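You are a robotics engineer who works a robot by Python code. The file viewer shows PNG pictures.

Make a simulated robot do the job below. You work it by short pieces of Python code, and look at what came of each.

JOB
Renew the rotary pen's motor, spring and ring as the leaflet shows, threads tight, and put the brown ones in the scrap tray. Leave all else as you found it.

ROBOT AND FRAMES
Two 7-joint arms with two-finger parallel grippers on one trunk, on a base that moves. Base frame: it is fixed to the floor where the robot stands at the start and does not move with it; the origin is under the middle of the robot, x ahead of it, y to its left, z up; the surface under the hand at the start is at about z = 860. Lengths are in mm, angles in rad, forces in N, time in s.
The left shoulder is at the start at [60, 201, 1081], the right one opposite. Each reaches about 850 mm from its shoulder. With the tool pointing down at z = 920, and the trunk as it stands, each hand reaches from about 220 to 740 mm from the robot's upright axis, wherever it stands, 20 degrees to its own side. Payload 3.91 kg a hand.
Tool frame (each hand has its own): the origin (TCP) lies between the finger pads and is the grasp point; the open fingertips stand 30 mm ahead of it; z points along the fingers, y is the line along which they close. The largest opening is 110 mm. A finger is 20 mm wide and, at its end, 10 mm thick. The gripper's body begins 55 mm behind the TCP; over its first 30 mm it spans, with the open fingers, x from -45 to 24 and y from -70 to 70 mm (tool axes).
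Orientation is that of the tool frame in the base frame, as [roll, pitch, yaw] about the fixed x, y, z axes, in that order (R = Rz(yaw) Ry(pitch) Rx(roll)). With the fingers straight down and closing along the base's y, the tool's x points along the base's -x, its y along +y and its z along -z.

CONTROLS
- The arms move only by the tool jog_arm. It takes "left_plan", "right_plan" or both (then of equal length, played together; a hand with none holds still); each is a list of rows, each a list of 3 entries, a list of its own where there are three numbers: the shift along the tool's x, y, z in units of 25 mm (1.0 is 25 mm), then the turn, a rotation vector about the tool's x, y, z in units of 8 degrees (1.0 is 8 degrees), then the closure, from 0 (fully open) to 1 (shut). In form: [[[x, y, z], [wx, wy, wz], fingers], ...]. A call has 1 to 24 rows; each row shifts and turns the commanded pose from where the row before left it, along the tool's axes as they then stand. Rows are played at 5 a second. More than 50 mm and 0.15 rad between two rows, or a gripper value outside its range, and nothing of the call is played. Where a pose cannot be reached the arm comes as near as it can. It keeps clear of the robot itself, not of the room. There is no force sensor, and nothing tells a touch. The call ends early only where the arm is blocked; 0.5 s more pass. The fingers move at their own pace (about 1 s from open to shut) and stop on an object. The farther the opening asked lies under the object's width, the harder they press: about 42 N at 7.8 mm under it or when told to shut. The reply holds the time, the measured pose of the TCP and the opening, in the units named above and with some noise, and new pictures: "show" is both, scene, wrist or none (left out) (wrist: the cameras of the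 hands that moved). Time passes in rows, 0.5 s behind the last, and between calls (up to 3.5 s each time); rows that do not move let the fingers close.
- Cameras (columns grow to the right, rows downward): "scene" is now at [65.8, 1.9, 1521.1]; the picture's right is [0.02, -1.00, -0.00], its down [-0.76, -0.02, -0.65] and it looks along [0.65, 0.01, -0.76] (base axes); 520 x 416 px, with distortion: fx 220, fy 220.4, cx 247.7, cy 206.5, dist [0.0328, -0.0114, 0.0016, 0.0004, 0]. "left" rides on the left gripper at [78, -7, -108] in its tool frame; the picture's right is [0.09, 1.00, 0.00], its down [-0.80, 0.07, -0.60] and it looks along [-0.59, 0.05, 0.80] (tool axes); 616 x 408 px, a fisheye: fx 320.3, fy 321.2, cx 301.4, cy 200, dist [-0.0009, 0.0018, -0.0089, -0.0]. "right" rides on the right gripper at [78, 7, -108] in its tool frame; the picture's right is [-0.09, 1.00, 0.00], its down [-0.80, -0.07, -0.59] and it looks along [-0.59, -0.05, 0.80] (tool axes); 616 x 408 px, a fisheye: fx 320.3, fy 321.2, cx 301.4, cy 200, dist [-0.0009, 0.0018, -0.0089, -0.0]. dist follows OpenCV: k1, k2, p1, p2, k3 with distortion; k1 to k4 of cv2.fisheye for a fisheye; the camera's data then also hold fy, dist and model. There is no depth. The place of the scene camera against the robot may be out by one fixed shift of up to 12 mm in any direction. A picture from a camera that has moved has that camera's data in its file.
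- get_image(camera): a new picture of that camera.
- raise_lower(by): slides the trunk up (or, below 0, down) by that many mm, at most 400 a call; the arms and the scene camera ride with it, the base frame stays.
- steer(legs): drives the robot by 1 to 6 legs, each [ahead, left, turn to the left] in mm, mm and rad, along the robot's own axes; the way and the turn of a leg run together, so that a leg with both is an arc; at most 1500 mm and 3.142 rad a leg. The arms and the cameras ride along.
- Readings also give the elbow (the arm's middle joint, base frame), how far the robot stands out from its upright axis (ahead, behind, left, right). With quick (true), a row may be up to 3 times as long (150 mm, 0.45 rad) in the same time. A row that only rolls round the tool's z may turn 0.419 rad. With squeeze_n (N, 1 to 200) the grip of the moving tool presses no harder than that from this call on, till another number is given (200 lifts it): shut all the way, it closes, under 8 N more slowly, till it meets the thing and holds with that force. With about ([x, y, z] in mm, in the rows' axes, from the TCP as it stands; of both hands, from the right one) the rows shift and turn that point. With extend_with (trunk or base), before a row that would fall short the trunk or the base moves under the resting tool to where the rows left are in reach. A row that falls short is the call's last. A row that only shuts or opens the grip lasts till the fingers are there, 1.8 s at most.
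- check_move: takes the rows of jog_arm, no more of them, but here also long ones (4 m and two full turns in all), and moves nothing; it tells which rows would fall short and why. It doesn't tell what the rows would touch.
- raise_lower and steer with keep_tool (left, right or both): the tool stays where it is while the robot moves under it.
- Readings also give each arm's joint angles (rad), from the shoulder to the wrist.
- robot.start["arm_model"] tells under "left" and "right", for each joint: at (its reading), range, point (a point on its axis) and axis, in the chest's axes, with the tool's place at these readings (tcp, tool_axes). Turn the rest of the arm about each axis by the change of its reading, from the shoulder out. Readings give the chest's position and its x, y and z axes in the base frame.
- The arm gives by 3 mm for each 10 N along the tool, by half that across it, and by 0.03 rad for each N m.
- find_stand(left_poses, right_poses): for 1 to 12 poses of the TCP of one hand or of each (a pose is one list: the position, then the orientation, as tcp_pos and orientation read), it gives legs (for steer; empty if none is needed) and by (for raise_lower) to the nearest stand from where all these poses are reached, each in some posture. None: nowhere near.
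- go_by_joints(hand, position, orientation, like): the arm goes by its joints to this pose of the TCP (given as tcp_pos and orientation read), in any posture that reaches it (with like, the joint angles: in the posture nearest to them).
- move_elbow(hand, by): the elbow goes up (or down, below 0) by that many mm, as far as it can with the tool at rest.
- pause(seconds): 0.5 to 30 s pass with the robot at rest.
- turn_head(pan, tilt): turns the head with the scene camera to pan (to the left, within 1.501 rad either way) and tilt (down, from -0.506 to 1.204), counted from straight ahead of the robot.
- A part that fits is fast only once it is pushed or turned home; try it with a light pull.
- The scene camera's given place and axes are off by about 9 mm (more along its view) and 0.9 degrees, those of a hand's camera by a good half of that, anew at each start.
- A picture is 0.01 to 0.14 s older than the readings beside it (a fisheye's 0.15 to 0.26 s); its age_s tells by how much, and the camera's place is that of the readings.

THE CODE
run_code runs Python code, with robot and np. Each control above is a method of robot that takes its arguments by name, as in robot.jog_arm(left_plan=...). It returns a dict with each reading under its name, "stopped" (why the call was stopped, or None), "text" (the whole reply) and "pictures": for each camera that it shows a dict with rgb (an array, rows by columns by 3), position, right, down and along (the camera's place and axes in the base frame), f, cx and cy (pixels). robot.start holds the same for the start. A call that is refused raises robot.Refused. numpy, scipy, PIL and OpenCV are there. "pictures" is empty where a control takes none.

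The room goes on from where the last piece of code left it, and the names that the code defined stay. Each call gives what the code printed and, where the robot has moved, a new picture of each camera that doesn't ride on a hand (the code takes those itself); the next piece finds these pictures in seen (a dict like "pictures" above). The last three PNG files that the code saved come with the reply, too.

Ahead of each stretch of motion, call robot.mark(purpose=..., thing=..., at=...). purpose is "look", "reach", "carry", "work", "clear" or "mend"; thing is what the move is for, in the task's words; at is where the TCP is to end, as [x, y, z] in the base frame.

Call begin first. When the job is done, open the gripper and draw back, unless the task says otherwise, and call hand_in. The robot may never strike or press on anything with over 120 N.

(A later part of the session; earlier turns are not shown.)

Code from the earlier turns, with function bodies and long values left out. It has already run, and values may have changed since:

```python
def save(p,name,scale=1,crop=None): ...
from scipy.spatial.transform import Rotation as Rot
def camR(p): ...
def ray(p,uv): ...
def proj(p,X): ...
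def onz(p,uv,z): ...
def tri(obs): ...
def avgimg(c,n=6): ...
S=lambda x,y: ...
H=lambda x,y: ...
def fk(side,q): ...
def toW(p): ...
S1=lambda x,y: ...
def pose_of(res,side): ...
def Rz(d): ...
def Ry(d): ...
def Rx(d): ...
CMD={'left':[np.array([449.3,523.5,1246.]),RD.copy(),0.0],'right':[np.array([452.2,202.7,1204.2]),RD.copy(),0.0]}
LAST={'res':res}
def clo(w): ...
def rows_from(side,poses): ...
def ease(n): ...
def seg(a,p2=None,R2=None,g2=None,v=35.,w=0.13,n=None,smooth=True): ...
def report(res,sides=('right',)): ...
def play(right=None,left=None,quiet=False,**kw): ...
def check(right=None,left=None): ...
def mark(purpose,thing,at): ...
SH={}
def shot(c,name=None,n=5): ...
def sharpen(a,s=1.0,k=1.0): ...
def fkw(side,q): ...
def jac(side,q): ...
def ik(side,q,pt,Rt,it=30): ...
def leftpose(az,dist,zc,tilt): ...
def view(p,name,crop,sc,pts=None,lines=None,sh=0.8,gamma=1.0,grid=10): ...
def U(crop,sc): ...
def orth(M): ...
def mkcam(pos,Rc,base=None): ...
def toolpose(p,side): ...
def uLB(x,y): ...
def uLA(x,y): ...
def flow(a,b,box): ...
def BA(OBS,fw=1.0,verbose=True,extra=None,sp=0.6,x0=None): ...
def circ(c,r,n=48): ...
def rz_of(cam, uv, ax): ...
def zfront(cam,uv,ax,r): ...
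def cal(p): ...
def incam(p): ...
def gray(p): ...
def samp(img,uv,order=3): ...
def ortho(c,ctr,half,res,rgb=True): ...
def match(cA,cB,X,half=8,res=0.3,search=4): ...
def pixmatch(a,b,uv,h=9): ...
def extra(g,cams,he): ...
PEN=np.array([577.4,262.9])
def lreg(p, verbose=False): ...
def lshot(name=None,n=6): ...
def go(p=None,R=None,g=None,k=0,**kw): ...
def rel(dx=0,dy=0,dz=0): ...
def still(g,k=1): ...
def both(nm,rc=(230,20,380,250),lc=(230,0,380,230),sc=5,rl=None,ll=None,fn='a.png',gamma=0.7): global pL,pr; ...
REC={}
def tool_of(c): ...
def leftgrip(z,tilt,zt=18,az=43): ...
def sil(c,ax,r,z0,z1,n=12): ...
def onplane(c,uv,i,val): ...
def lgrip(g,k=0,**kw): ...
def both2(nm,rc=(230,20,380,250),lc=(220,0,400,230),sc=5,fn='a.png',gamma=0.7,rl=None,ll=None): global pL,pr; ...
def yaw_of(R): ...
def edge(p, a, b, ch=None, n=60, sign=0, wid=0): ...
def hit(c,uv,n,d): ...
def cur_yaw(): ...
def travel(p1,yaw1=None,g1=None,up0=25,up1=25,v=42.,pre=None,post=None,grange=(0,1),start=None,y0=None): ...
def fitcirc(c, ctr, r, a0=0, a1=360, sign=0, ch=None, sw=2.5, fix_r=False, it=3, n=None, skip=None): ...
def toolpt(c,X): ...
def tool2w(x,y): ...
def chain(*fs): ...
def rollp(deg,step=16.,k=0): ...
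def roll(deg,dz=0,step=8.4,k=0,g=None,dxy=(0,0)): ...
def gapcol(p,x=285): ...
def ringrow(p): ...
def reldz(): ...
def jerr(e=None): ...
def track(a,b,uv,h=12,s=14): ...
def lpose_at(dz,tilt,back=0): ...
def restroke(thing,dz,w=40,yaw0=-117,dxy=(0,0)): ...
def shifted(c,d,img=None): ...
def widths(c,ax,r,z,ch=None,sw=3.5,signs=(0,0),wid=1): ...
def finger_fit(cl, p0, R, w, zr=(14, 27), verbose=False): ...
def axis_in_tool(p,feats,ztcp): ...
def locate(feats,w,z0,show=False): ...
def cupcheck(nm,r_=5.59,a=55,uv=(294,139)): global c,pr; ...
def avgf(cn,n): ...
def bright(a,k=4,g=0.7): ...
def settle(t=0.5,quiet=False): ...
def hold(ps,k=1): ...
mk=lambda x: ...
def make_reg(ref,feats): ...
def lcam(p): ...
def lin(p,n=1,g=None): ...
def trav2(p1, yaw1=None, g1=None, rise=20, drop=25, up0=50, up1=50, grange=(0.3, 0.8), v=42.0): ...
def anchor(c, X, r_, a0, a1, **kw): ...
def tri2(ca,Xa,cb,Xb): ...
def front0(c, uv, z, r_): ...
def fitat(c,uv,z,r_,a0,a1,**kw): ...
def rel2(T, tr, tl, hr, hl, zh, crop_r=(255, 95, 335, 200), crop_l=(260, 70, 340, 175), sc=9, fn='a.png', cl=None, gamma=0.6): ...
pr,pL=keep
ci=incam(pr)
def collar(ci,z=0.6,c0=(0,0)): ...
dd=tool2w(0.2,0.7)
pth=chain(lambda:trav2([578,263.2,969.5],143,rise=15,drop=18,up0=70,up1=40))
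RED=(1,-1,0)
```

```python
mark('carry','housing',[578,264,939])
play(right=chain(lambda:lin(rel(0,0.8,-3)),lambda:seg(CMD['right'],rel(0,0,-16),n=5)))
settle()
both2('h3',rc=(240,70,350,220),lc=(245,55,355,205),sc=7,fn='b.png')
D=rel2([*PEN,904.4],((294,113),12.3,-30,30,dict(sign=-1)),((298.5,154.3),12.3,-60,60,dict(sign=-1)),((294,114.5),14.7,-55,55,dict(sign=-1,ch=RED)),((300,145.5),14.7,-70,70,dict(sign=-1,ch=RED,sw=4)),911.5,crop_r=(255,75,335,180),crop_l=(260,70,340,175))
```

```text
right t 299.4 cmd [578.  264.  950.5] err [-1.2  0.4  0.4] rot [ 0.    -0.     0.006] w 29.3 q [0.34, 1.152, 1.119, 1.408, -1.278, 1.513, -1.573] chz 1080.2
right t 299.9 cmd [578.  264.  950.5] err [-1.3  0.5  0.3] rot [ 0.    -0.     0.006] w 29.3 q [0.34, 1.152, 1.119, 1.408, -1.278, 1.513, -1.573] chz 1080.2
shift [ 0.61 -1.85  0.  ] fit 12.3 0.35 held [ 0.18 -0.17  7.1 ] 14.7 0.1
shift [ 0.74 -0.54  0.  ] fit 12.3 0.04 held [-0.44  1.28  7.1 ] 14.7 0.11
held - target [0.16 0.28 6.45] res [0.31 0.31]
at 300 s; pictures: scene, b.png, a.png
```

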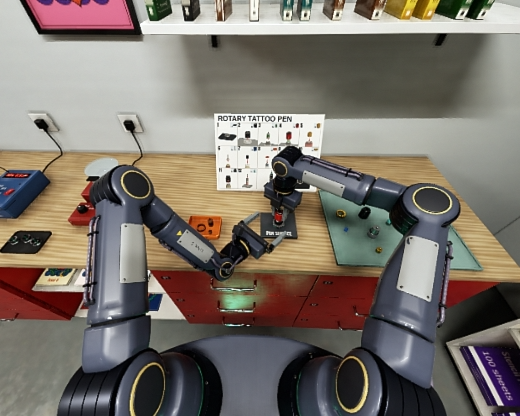

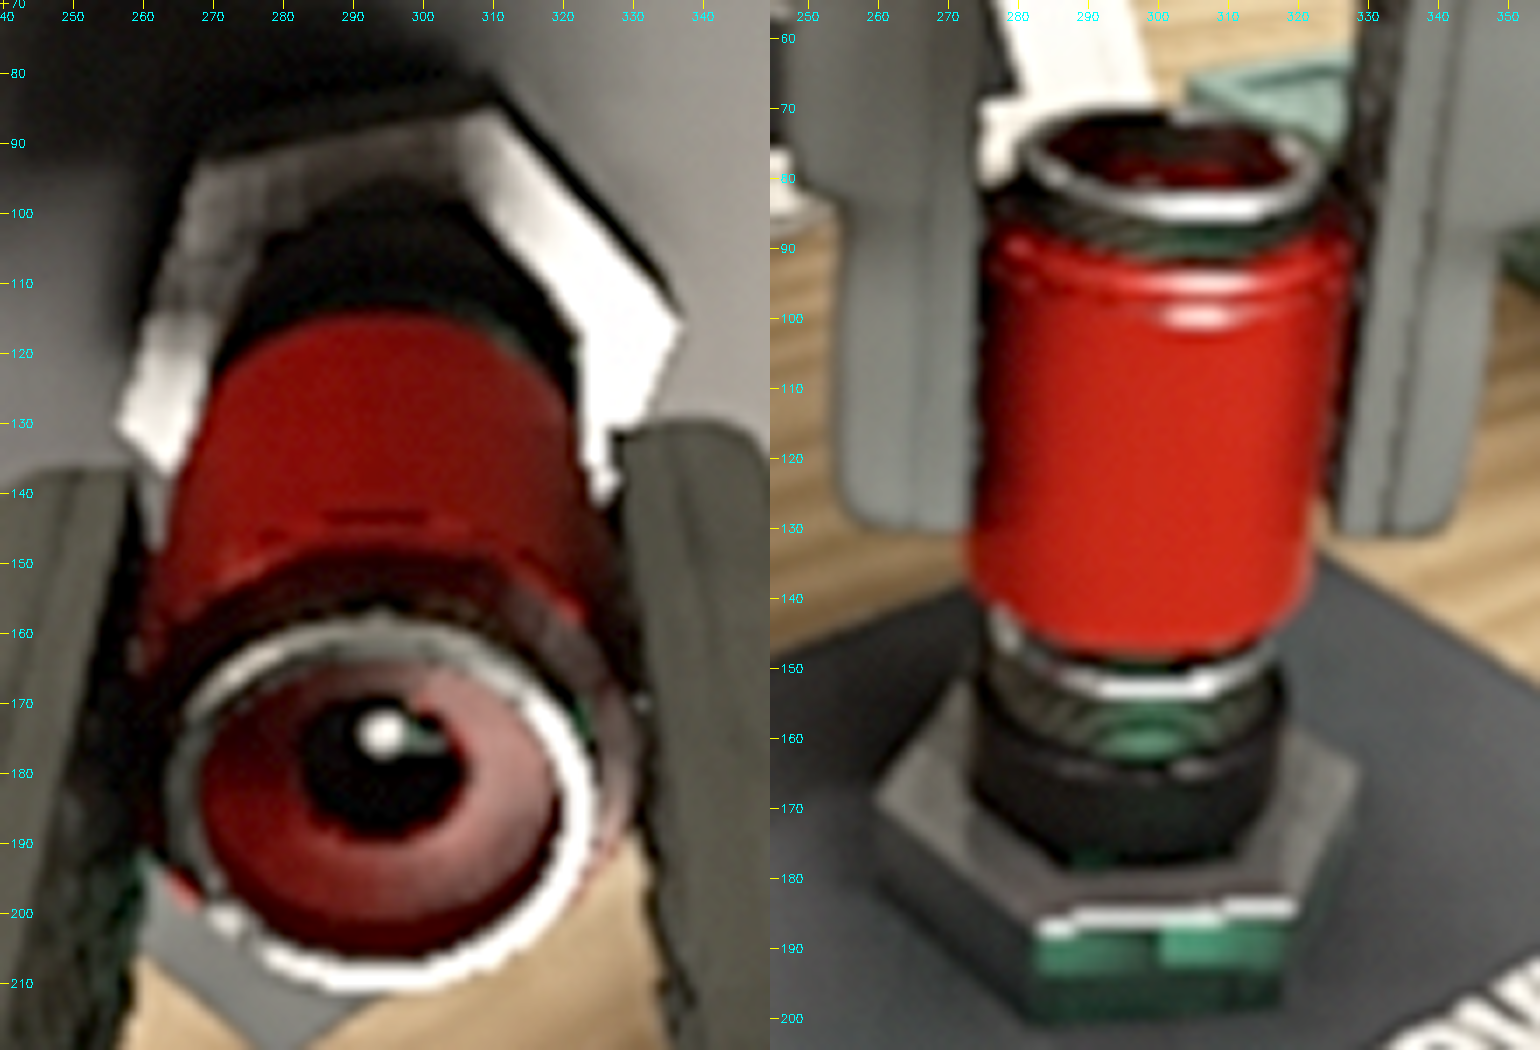

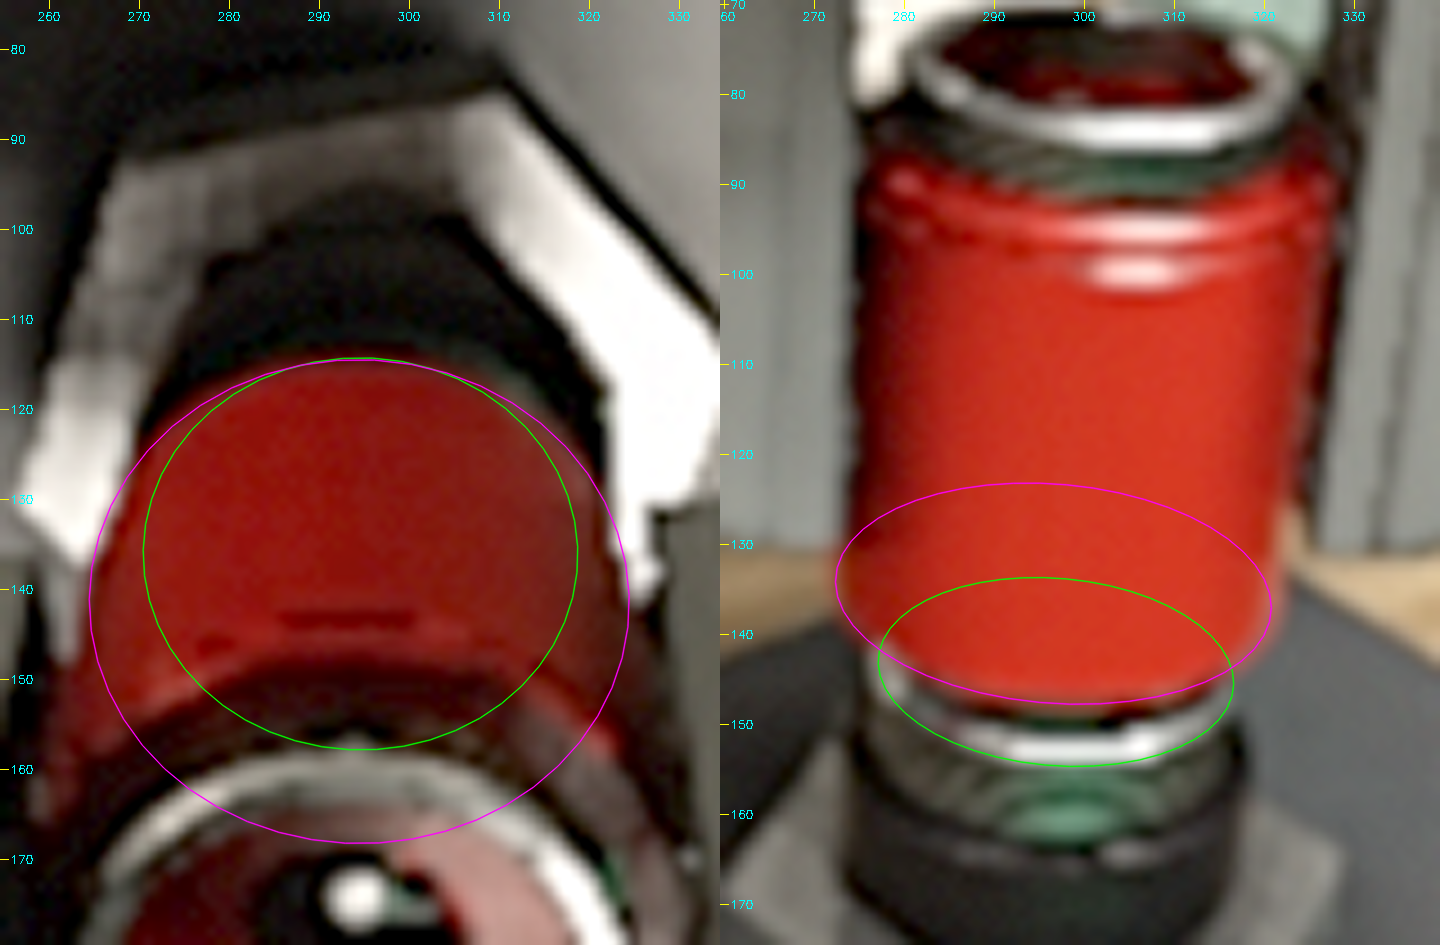

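```python
play(right=chain(lambda:lin(rel(-0.1,-0.6,-2)),lambda:seg(CMD['right'],rel(0,0,-9.4),n=4)))
settle()
both2('h4',rc=(240,70,350,220),lc=(245,55,355,205),sc=7,fn='b.png')
def hbot(p,r_=14.7,ax=None):
    cl=lcam(p);q=proj(cl,circ([*PEN,901],r_));u=q[q[:,1].argmax()]
    e=edge(cl,u+[0.6,-7],u+[-0.5,6],ch=RED,sign=-1,wid=2);return round(zfront(cl,e,PEN,r_),2)
for k in ('l_h80','l_h990','l_hfree','l_h4'): print(k,hbot(SH[k]))
print(hbot(SH['l_hous4']),hbot(SH['l_hous2']))
```

```text
right t 301.0 cmd [577.9 263.4 939.1] err [-1.   0.9  1.8] rot [-0.004  0.001  0.003] w 29.3 q [0.342, 1.162, 1.105, 1.412, -1.286, 1.497, -1.569] chz 1080.3
right t 301.5 cmd [577.9 263.4 939.1] err [-1.   1.   1.8] rot [-0.004  0.001  0.003] w 29.3 q [0.342, 1.162, 1.105, 1.412, -1.288, 1.496, -1.569] chz 1080.3
l_h80 898.75
l_h990 897.66
l_hfree 905.46
l_h4 901.16
898.2 899.76
at 302 s; pictures: scene, b.png
```

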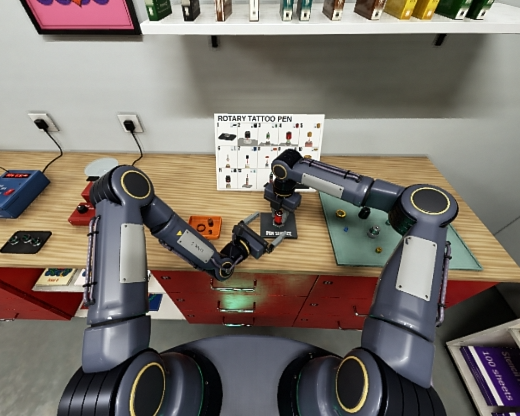

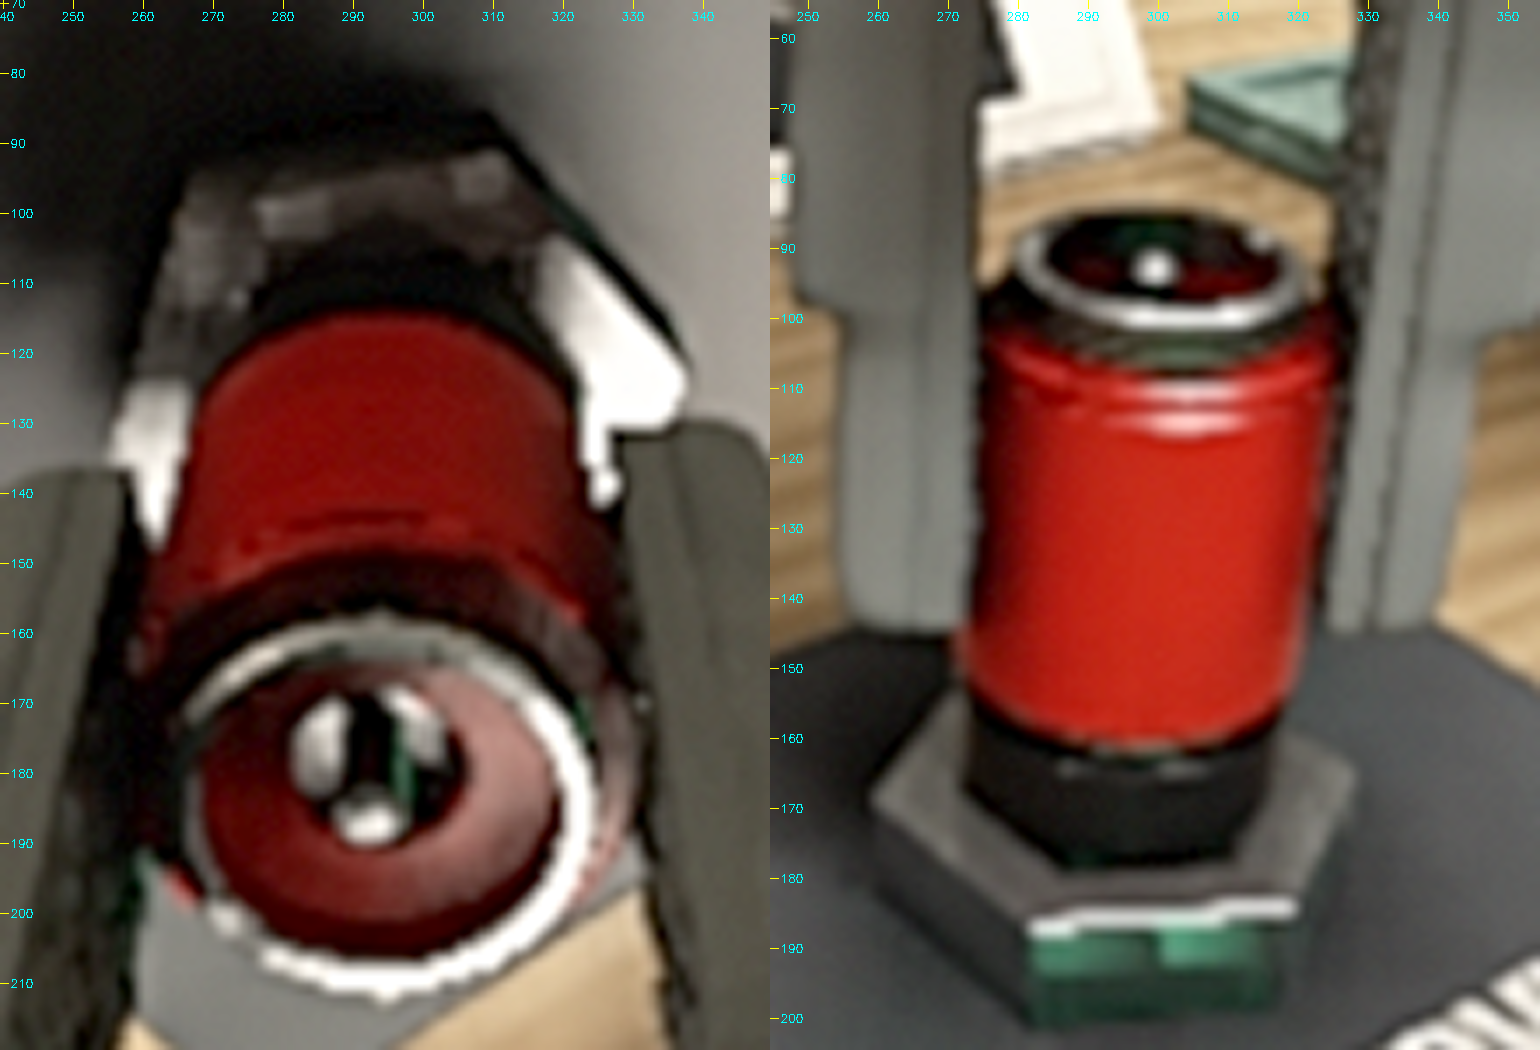

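```python
mark('work','housing (screw on)',rel(dz=-0.8))
tot=0
play(right=chain(lambda:roll(-8,-0.8,dxy=(-0.2,-0.4)),lambda:rollp(-172,step=18)));tot+=180
both2('h5',rc=(240,70,350,220),lc=(245,55,355,205),sc=7,fn='b.png');print(hbot(pL))
```

```text
right t 304.3 cmd [577.7 263.  938.3] err [-1.   0.9  2.1] rot [-0.003 -0.007  0.005] w 29.3 q [0.206, 0.993, 0.775, 1.421, -1.03, 1.283, 1.484] chz 1081.0
900.82
at 304 s; pictures: scene, b.png
```

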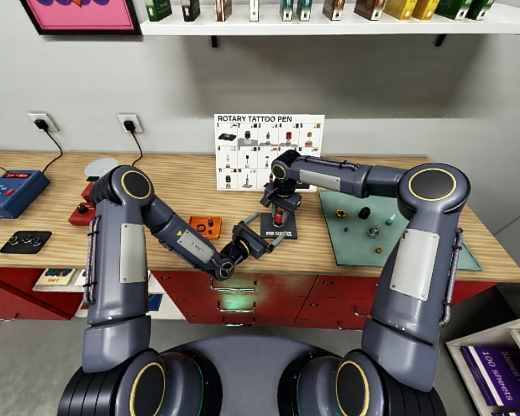

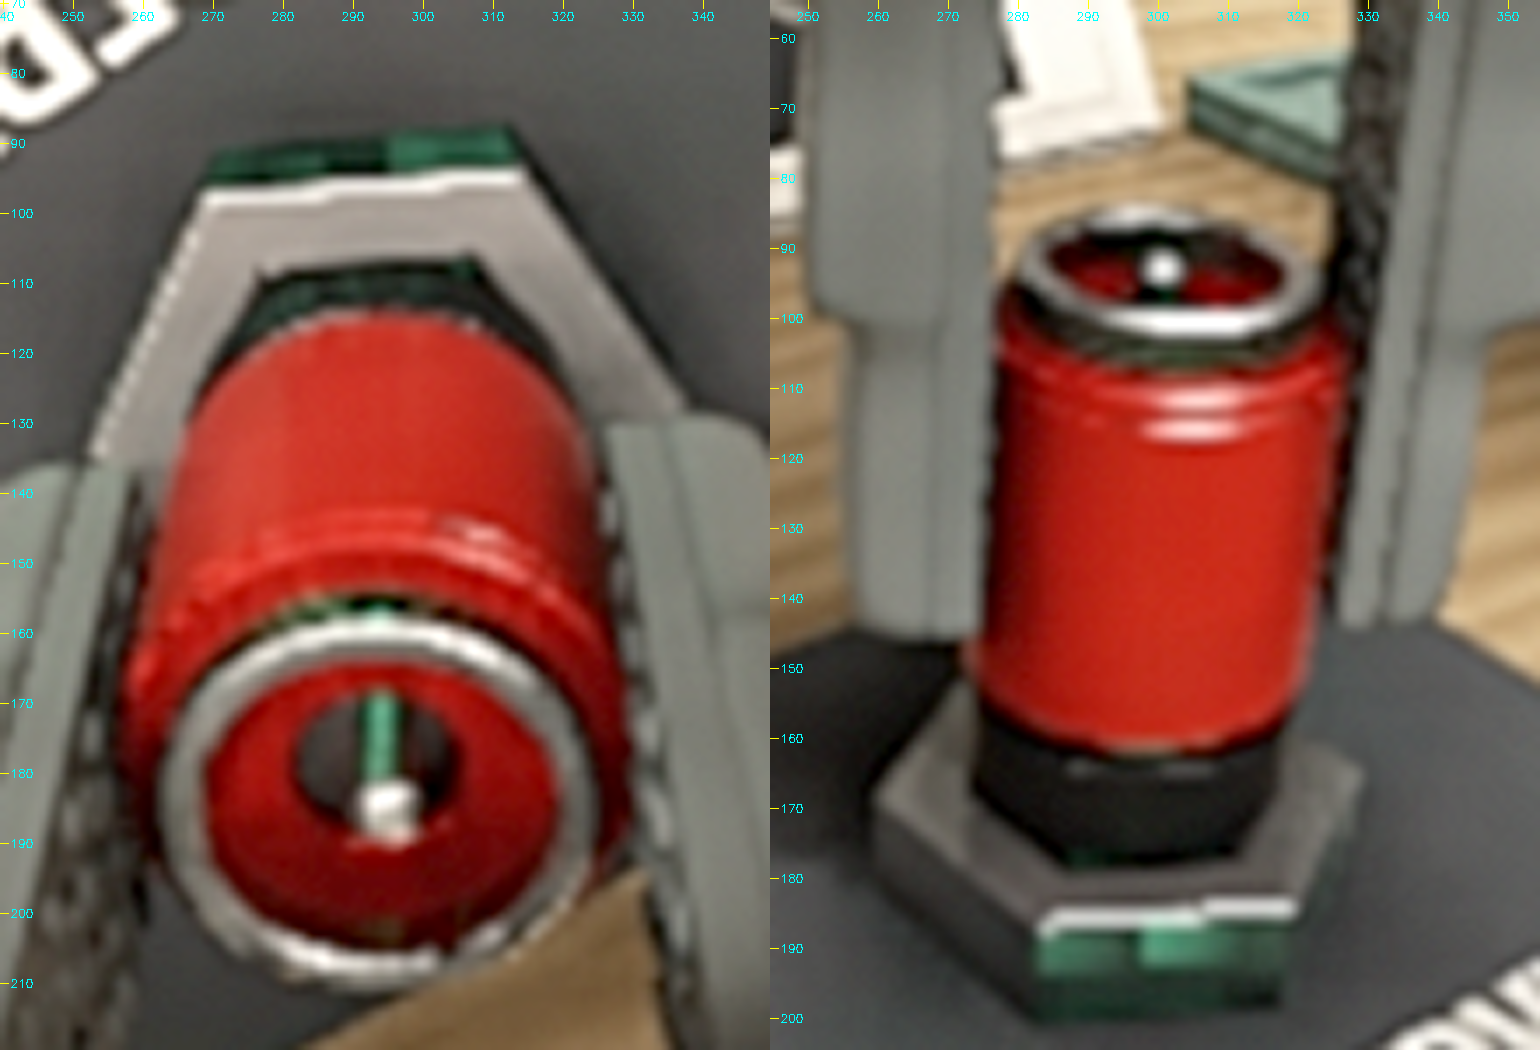

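```python
play(right=rollp(-80,step=20));tot+=80
restroke('housing',0.6,w=42,yaw0=213)
mark('work','housing (screw on)',rel(dz=-1.3))
play(right=chain(lambda:roll(-8,-1.3),lambda:rollp(-322,step=20)));tot+=330
restroke('housing',0.4,w=42,yaw0=213)
mark('work','housing (screw on)',rel(dz=-1.3))
play(right=chain(lambda:roll(-8,-1.3),lambda:rollp(-242,step=20)));tot+=250
both2('h6',rc=(240,70,350,220),lc=(245,55,355,205),sc=7,fn='b.png');print(tot,hbot(pL))
```

```text
right t 305.7 cmd [577.7 263.  938.3] err [-0.7 -0.1  2.3] rot [-0.    -0.001 -0.001] w 29.3 q [0.094, 0.922, 0.562, 1.417, -0.859, 1.182, 2.801] chz 1081.1
right t 314.8 cmd [577.7 263.  937.6] err [-0.5  1.6  1.4] rot [-0.003 -0.001 -0.004] w 29.4 q [0.101, 0.929, 0.576, 1.417, -0.873, 1.185, 2.813] chz 1081.0
right t 323.5 cmd [577.7 263.  936.7] err [-0.6  0.8 -0. ] rot [-0.002  0.004 -0.003] w 29.4 q [0.216, 1.011, 0.794, 1.414, -1.042, 1.297, 1.496] chz 1080.8
840 899.01
at 323 s; pictures: scene, b.png
```

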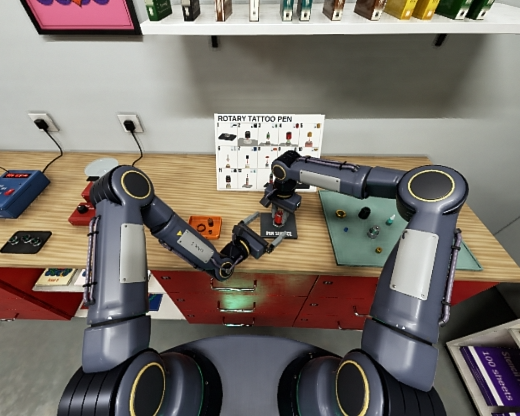

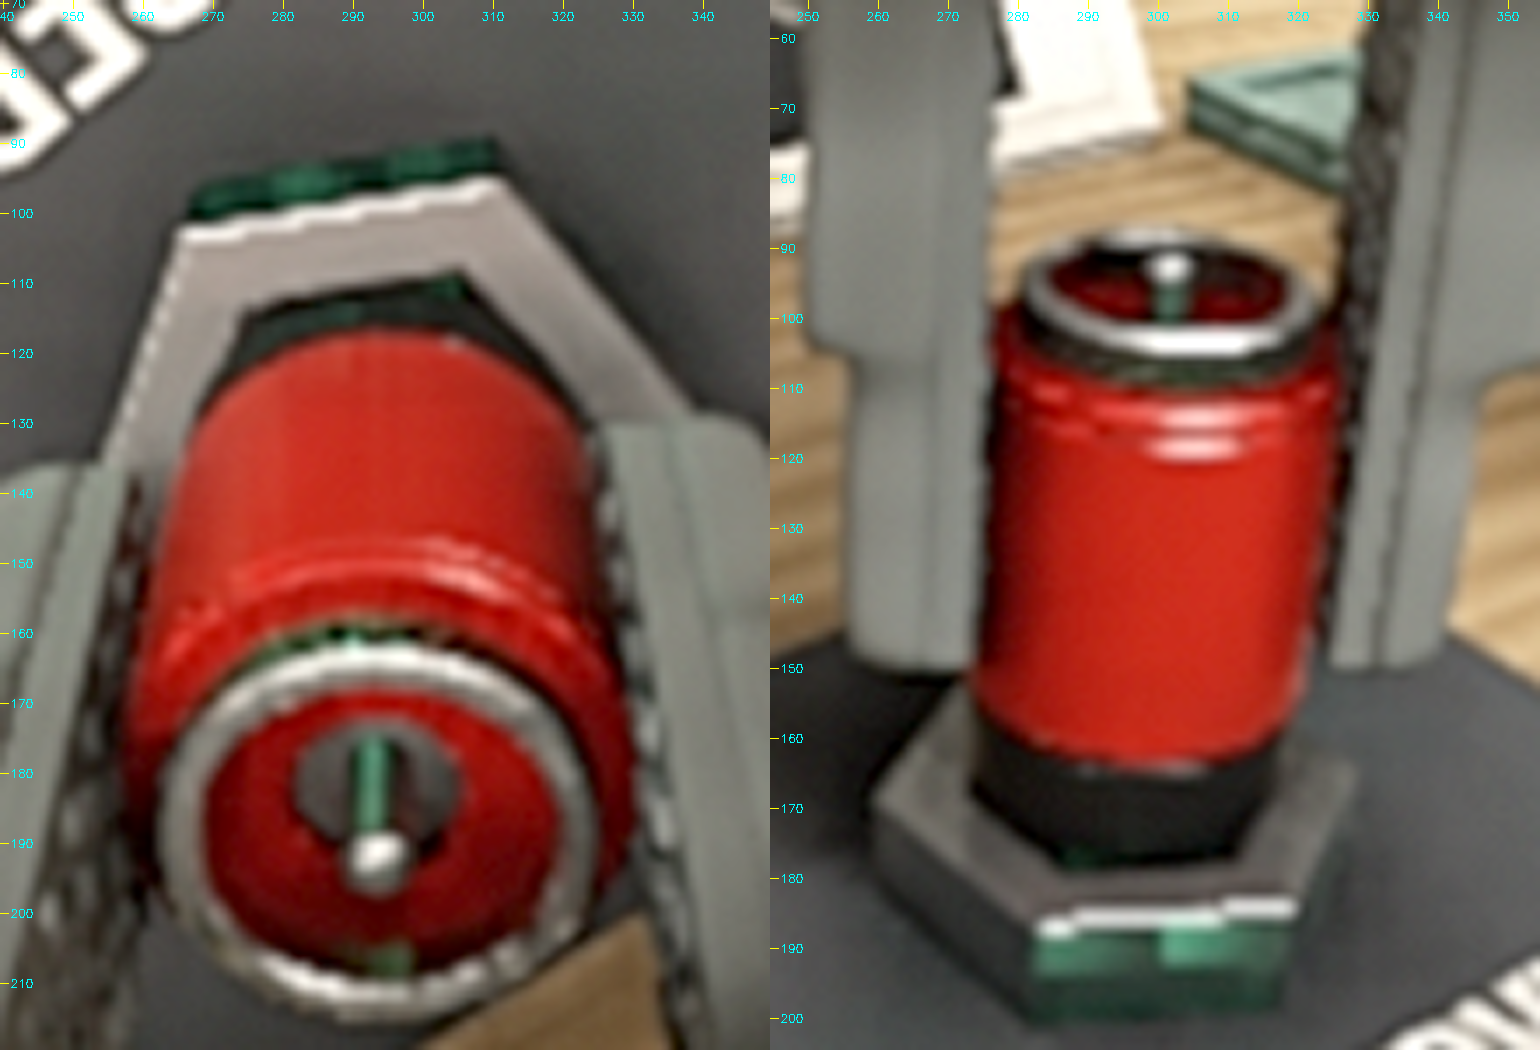

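```python
def lag():
    p,R=pose_of(LAST['res'],'right');return float(Rot.from_matrix(R@CMD['right'][1].T).as_rotvec()[2])
play(right=rollp(-80,step=20));tot+=80
restroke('housing',0.3,w=42,yaw0=143)
print('lag0',lag())
mark('work','housing (tighten)',rel(dz=-0.8))
play(right=chain(lambda:roll(-8,-0.8),lambda:rollp(-112,step=20)));tot+=120;l0=lag();print(tot,l0)
for k in range(4):
    play(right=rollp(-20,step=20),quiet=True);tot+=20;print(tot,round(cur_yaw()),round(lag(),4))
    if lag()>l0+0.011: break
both2('h7',rc=(200,60,400,260),lc=(220,40,420,240),sc=4,fn='b.png');print(tot,hbot(pL))
```

```text
right t 325.0 cmd [577.7 263.  936.7] err [-0.6  0.7 -0.1] rot [ 0.003 -0.007 -0.005] w 29.4 q [0.113, 0.93, 0.59, 1.424, -0.883, 1.182, 2.82] chz 1079.4
lag0 0.0022712297605417767
right t 331.5 cmd [577.7 263.  936.2] err [ 1.  -0.   0.4] rot [ 0.005 -0.008 -0.002] w 29.5 q [0.286, 1.07, 0.932, 1.424, -1.155, 1.361, 0.49] chz 1080.6
1040 -0.0023258911863221015
1060 3 -0.0015
1080 -17 0.0016
1100 -37 0.0177
1100 898.36
at 334 s; pictures: scene, b.png
```

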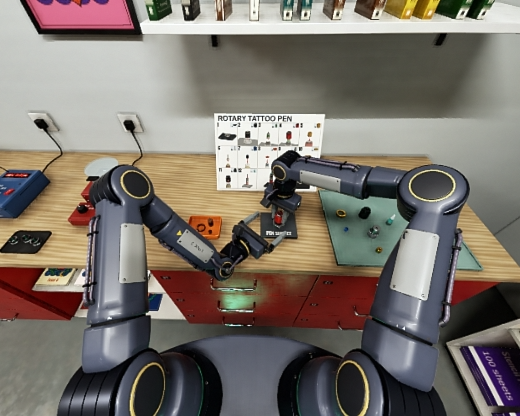

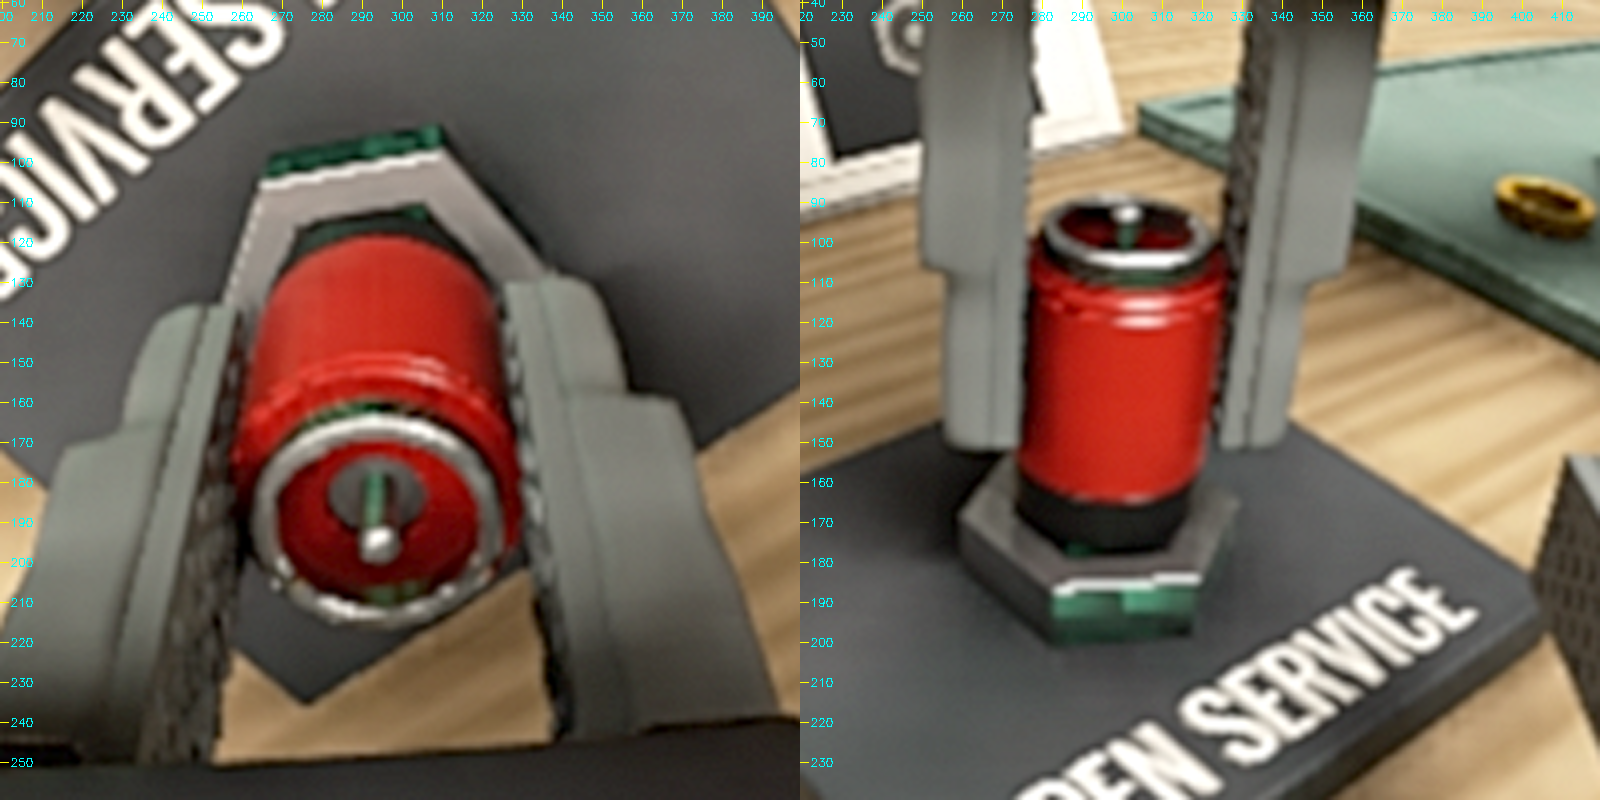

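```python
play(right=rollp(-15,step=15));tot+=15;print(tot,lag())
both2('h8',rc=(200,60,400,260),lc=(220,40,420,240),sc=4,fn='b.png');print(tot,hbot(pL))
save(np.hstack([view(SH[k],None,(255,150,335,225),11,gamma=0.7) for k in ('r_h7','r_h8')]),'a.png')
print(flow(SH['l_h7'],pL,(330,180,400,235)))
```

```text
right t 335.1 cmd [577.7 263.  936.2] err [-0.9  0.9 -0.4] rot [0.004 0.001 0.012] w 29.4 q [0.209, 0.995, 0.768, 1.421, -1.018, 1.271, 1.73] chz 1080.1
1115 0.012475352864207357
1115 898.42
[0.185 0.053 0.999]
at 335 s; pictures: scene, b.png, a.png
```

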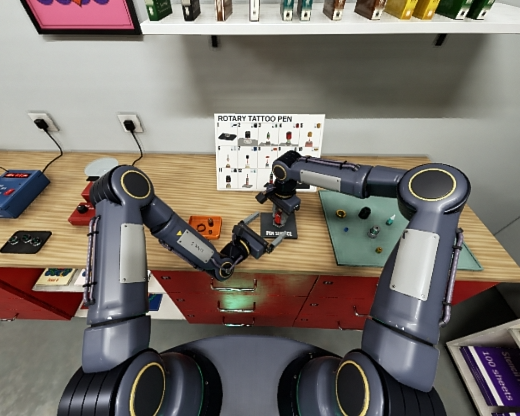

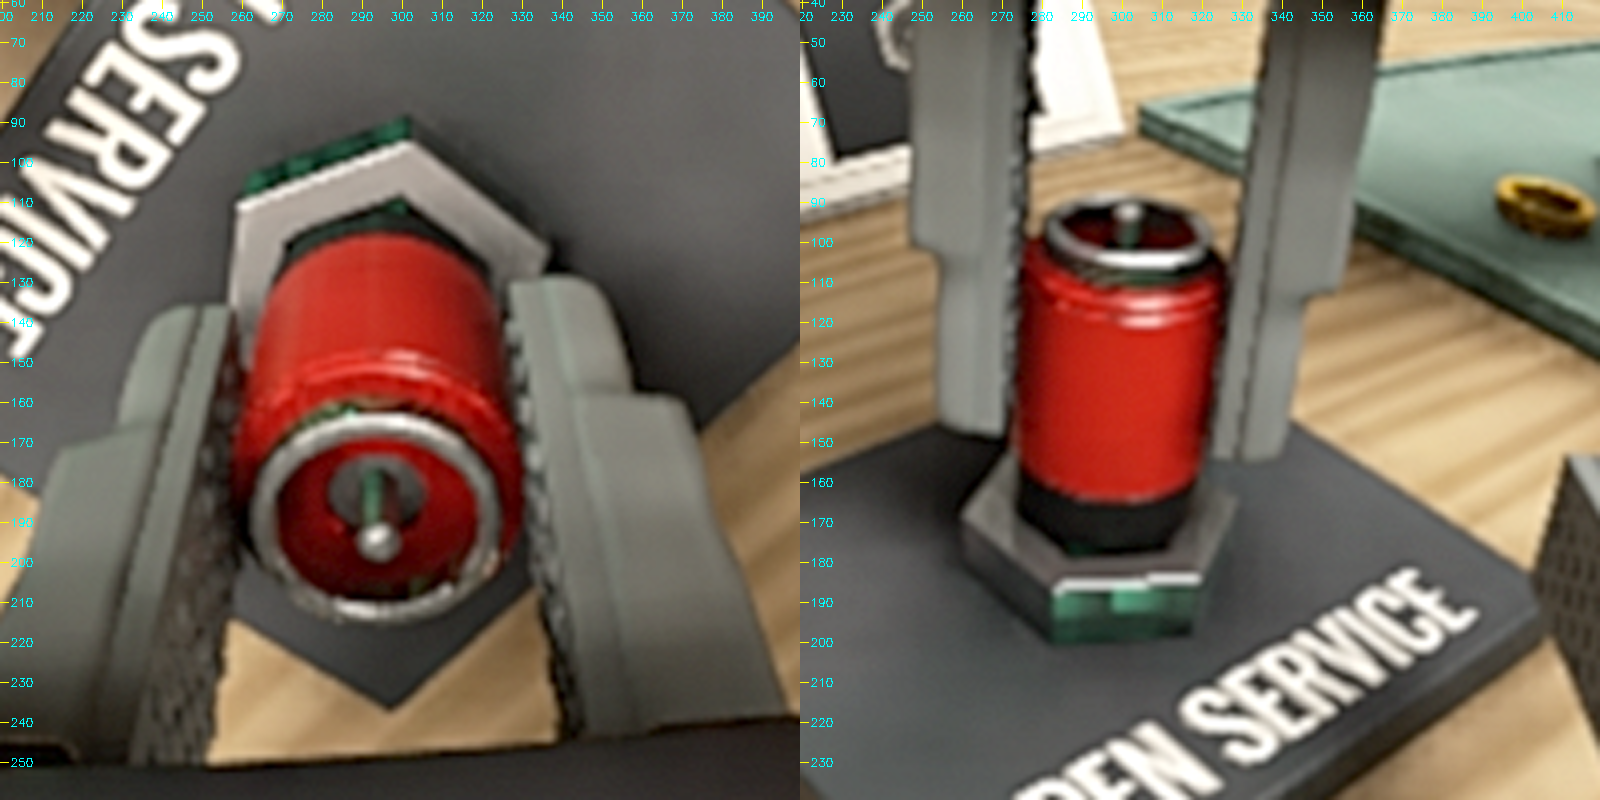

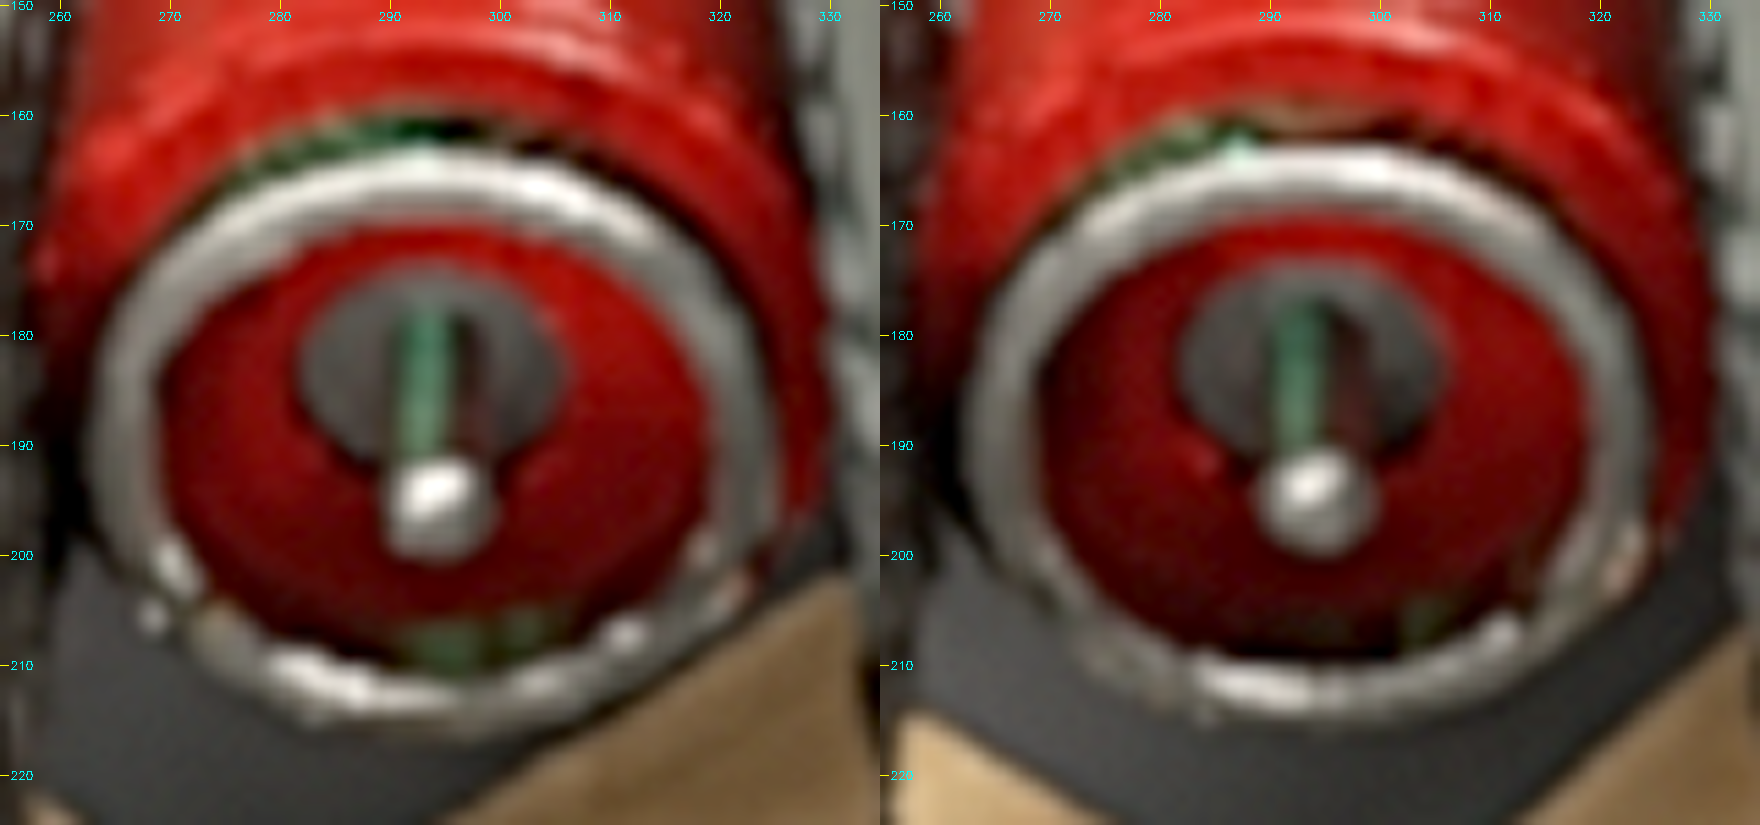

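```python
for k in range(3):
    play(right=rollp(-20,step=20),quiet=True);tot+=20;print(tot,round(cur_yaw()),round(lag(),4),LAST['res']['right_grip_width'])
    both2('h9_%d'%k,rc=(200,60,400,260),lc=(220,40,420,240),sc=4,fn='b.png')
    if lag()>0.026: break
save(np.hstack([view(SH[k],None,(255,150,335,225),7,gamma=0.7) for k in SH if k.startswith('r_h9_')]),'a.png')
print(flow(SH['l_h7'],pL,(330,180,400,235)))
```

```text
1135 -72 0.0175 29.4
1155 -92 0.0016 28.8
1175 -112 0.0087 30.0
[0.041 0.196 0.998]
at 337 s; pictures: scene, b.png, a.png
```

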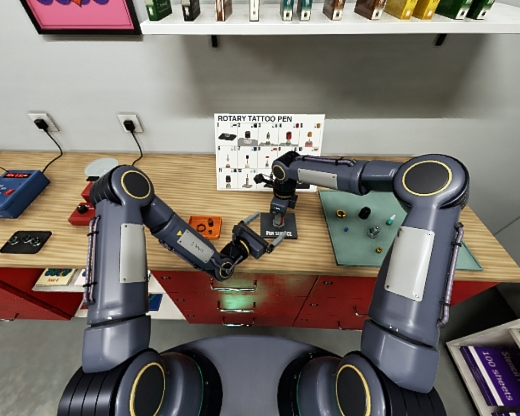

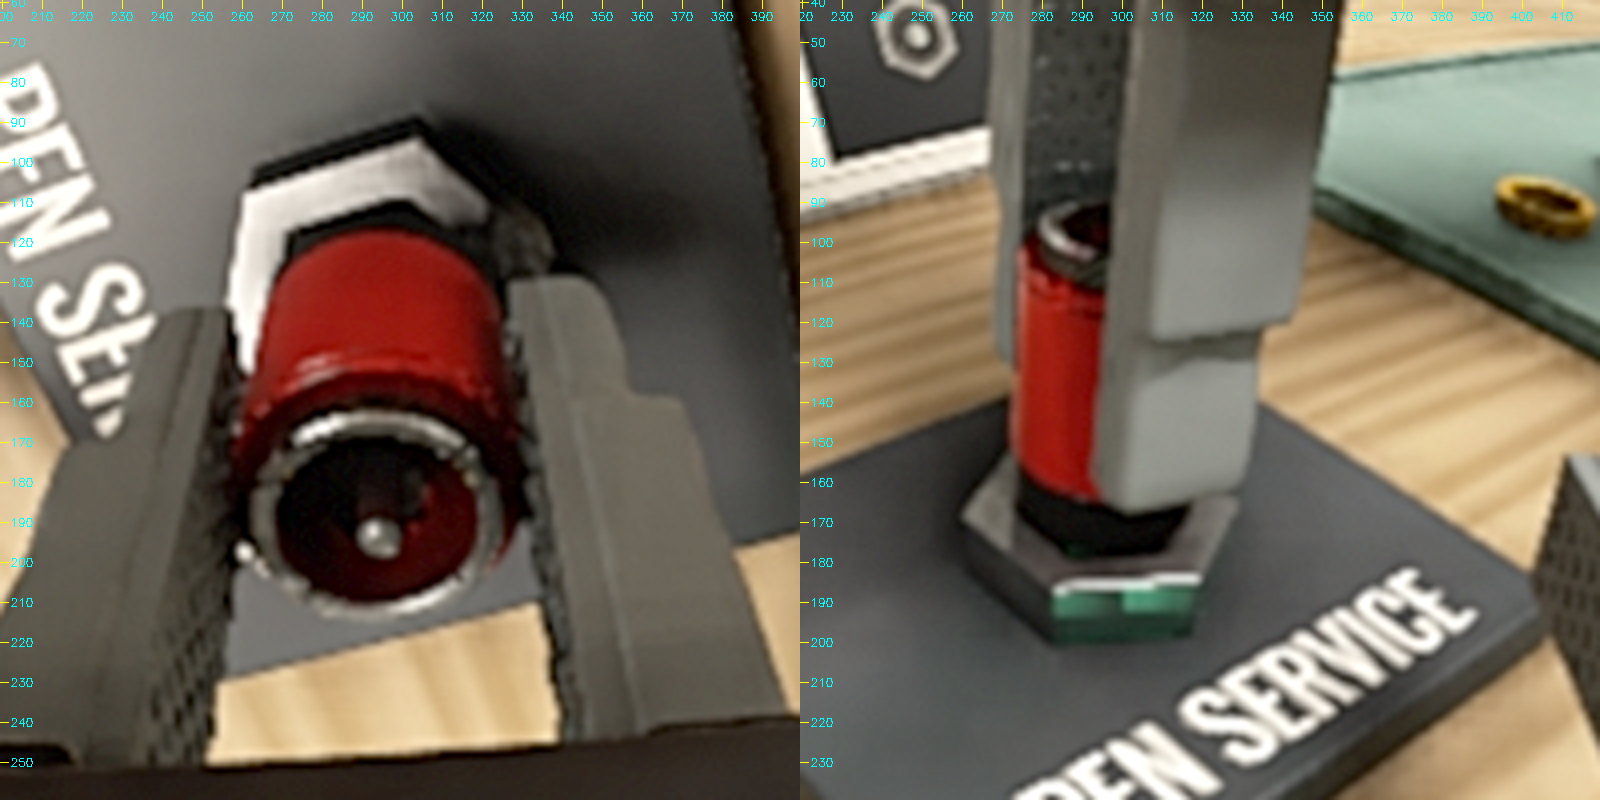

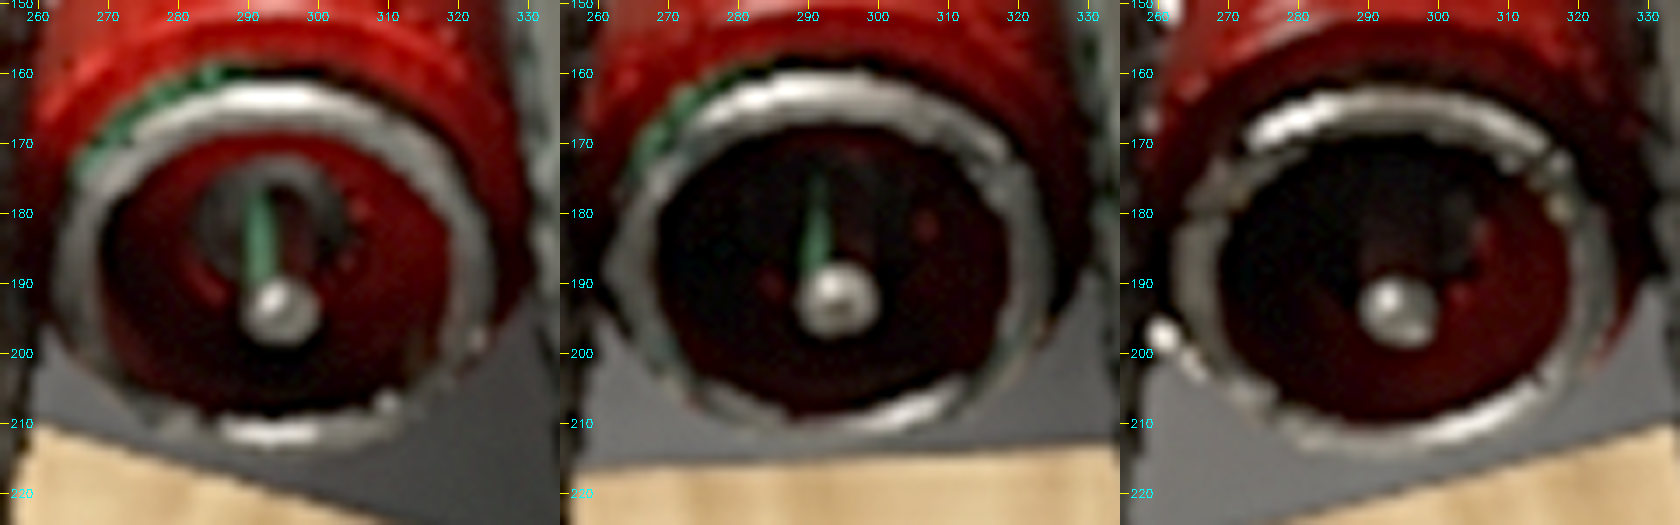

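```python
REC['hous']['tight']=tot
mark('clear','housing',rel(dz=36))
play(right=still(clo(42)),quiet=True)
mark('reach','cam',[477.5,-59,903.2])
pth=chain(lambda:trav2([477.5,-59,903.2],10,g1=clo(30),rise=36,drop=20,up0=40,up1=80,grange=(0.3,0.8)))
print(np.round([[*q[0],yaw_of(q[1])] for q in pth],0))
play(right=pth)
settle()
both2('c1',rc=(240,90,350,200),lc=(245,65,355,205),sc=7,fn='a.png')
print([k for k in SH if 'cam' in k or 'cput' in k])
```

```text
[[ 578.  263.  945. -112.]
 [ 578.  263.  964. -112.]
 [ 574.  251.  984. -104.]
 [ 566.  225.  991.  -96.]
 [ 558.  199.  994.  -88.]
 [ 550.  173.  995.  -79.]
 [ 542.  147.  995.  -71.]
 [ 533.  121.  994.  -63.]
 [ 525.   95.  992.  -55.]
 [ 517.   69.  989.  -47.]
 [ 509.   43.  984.  -39.]
 [ 501.   17.  979.  -31.]
 [ 493.   -8.  971.  -23.]
 [ 486.  -32.  960.  -14.]
 [ 480.  -52.  943.   -6.]
 [ 478.  -59.  924.    2.]
 [ 478.  -59.  910.   10.]
 [ 478.  -59.  903.   10.]]
right t 342.5 cmd [477.5 -59.  903.2] err [-1.7  0.7  0.2] rot [-0.001 -0.002 -0.004] w 29.4 q [1.134, 0.768, 0.991, 1.672, -1.096, 1.152, 0.065] chz 1080.5
right t 343.0 cmd [477.5 -59.  903.2] err [-1.7  0.8  0.3] rot [-0.001 -0.002 -0.004] w 29.4 q [1.134, 0.768, 0.991, 1.672, -1.096, 1.152, 0.065] chz 1080.5
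['r_cam0', 'l_cam0', 'r_cam0b', 'l_cam0b', 'r_cam0c', 'l_cam0c', 'r_cam1', 'l_cam1', 'r_cam2', 'l_cam2', 'r_cam3', 'l_cam3', 'r_cput0', 'r_cput1']
at 343 s; pictures: scene, a.png
```

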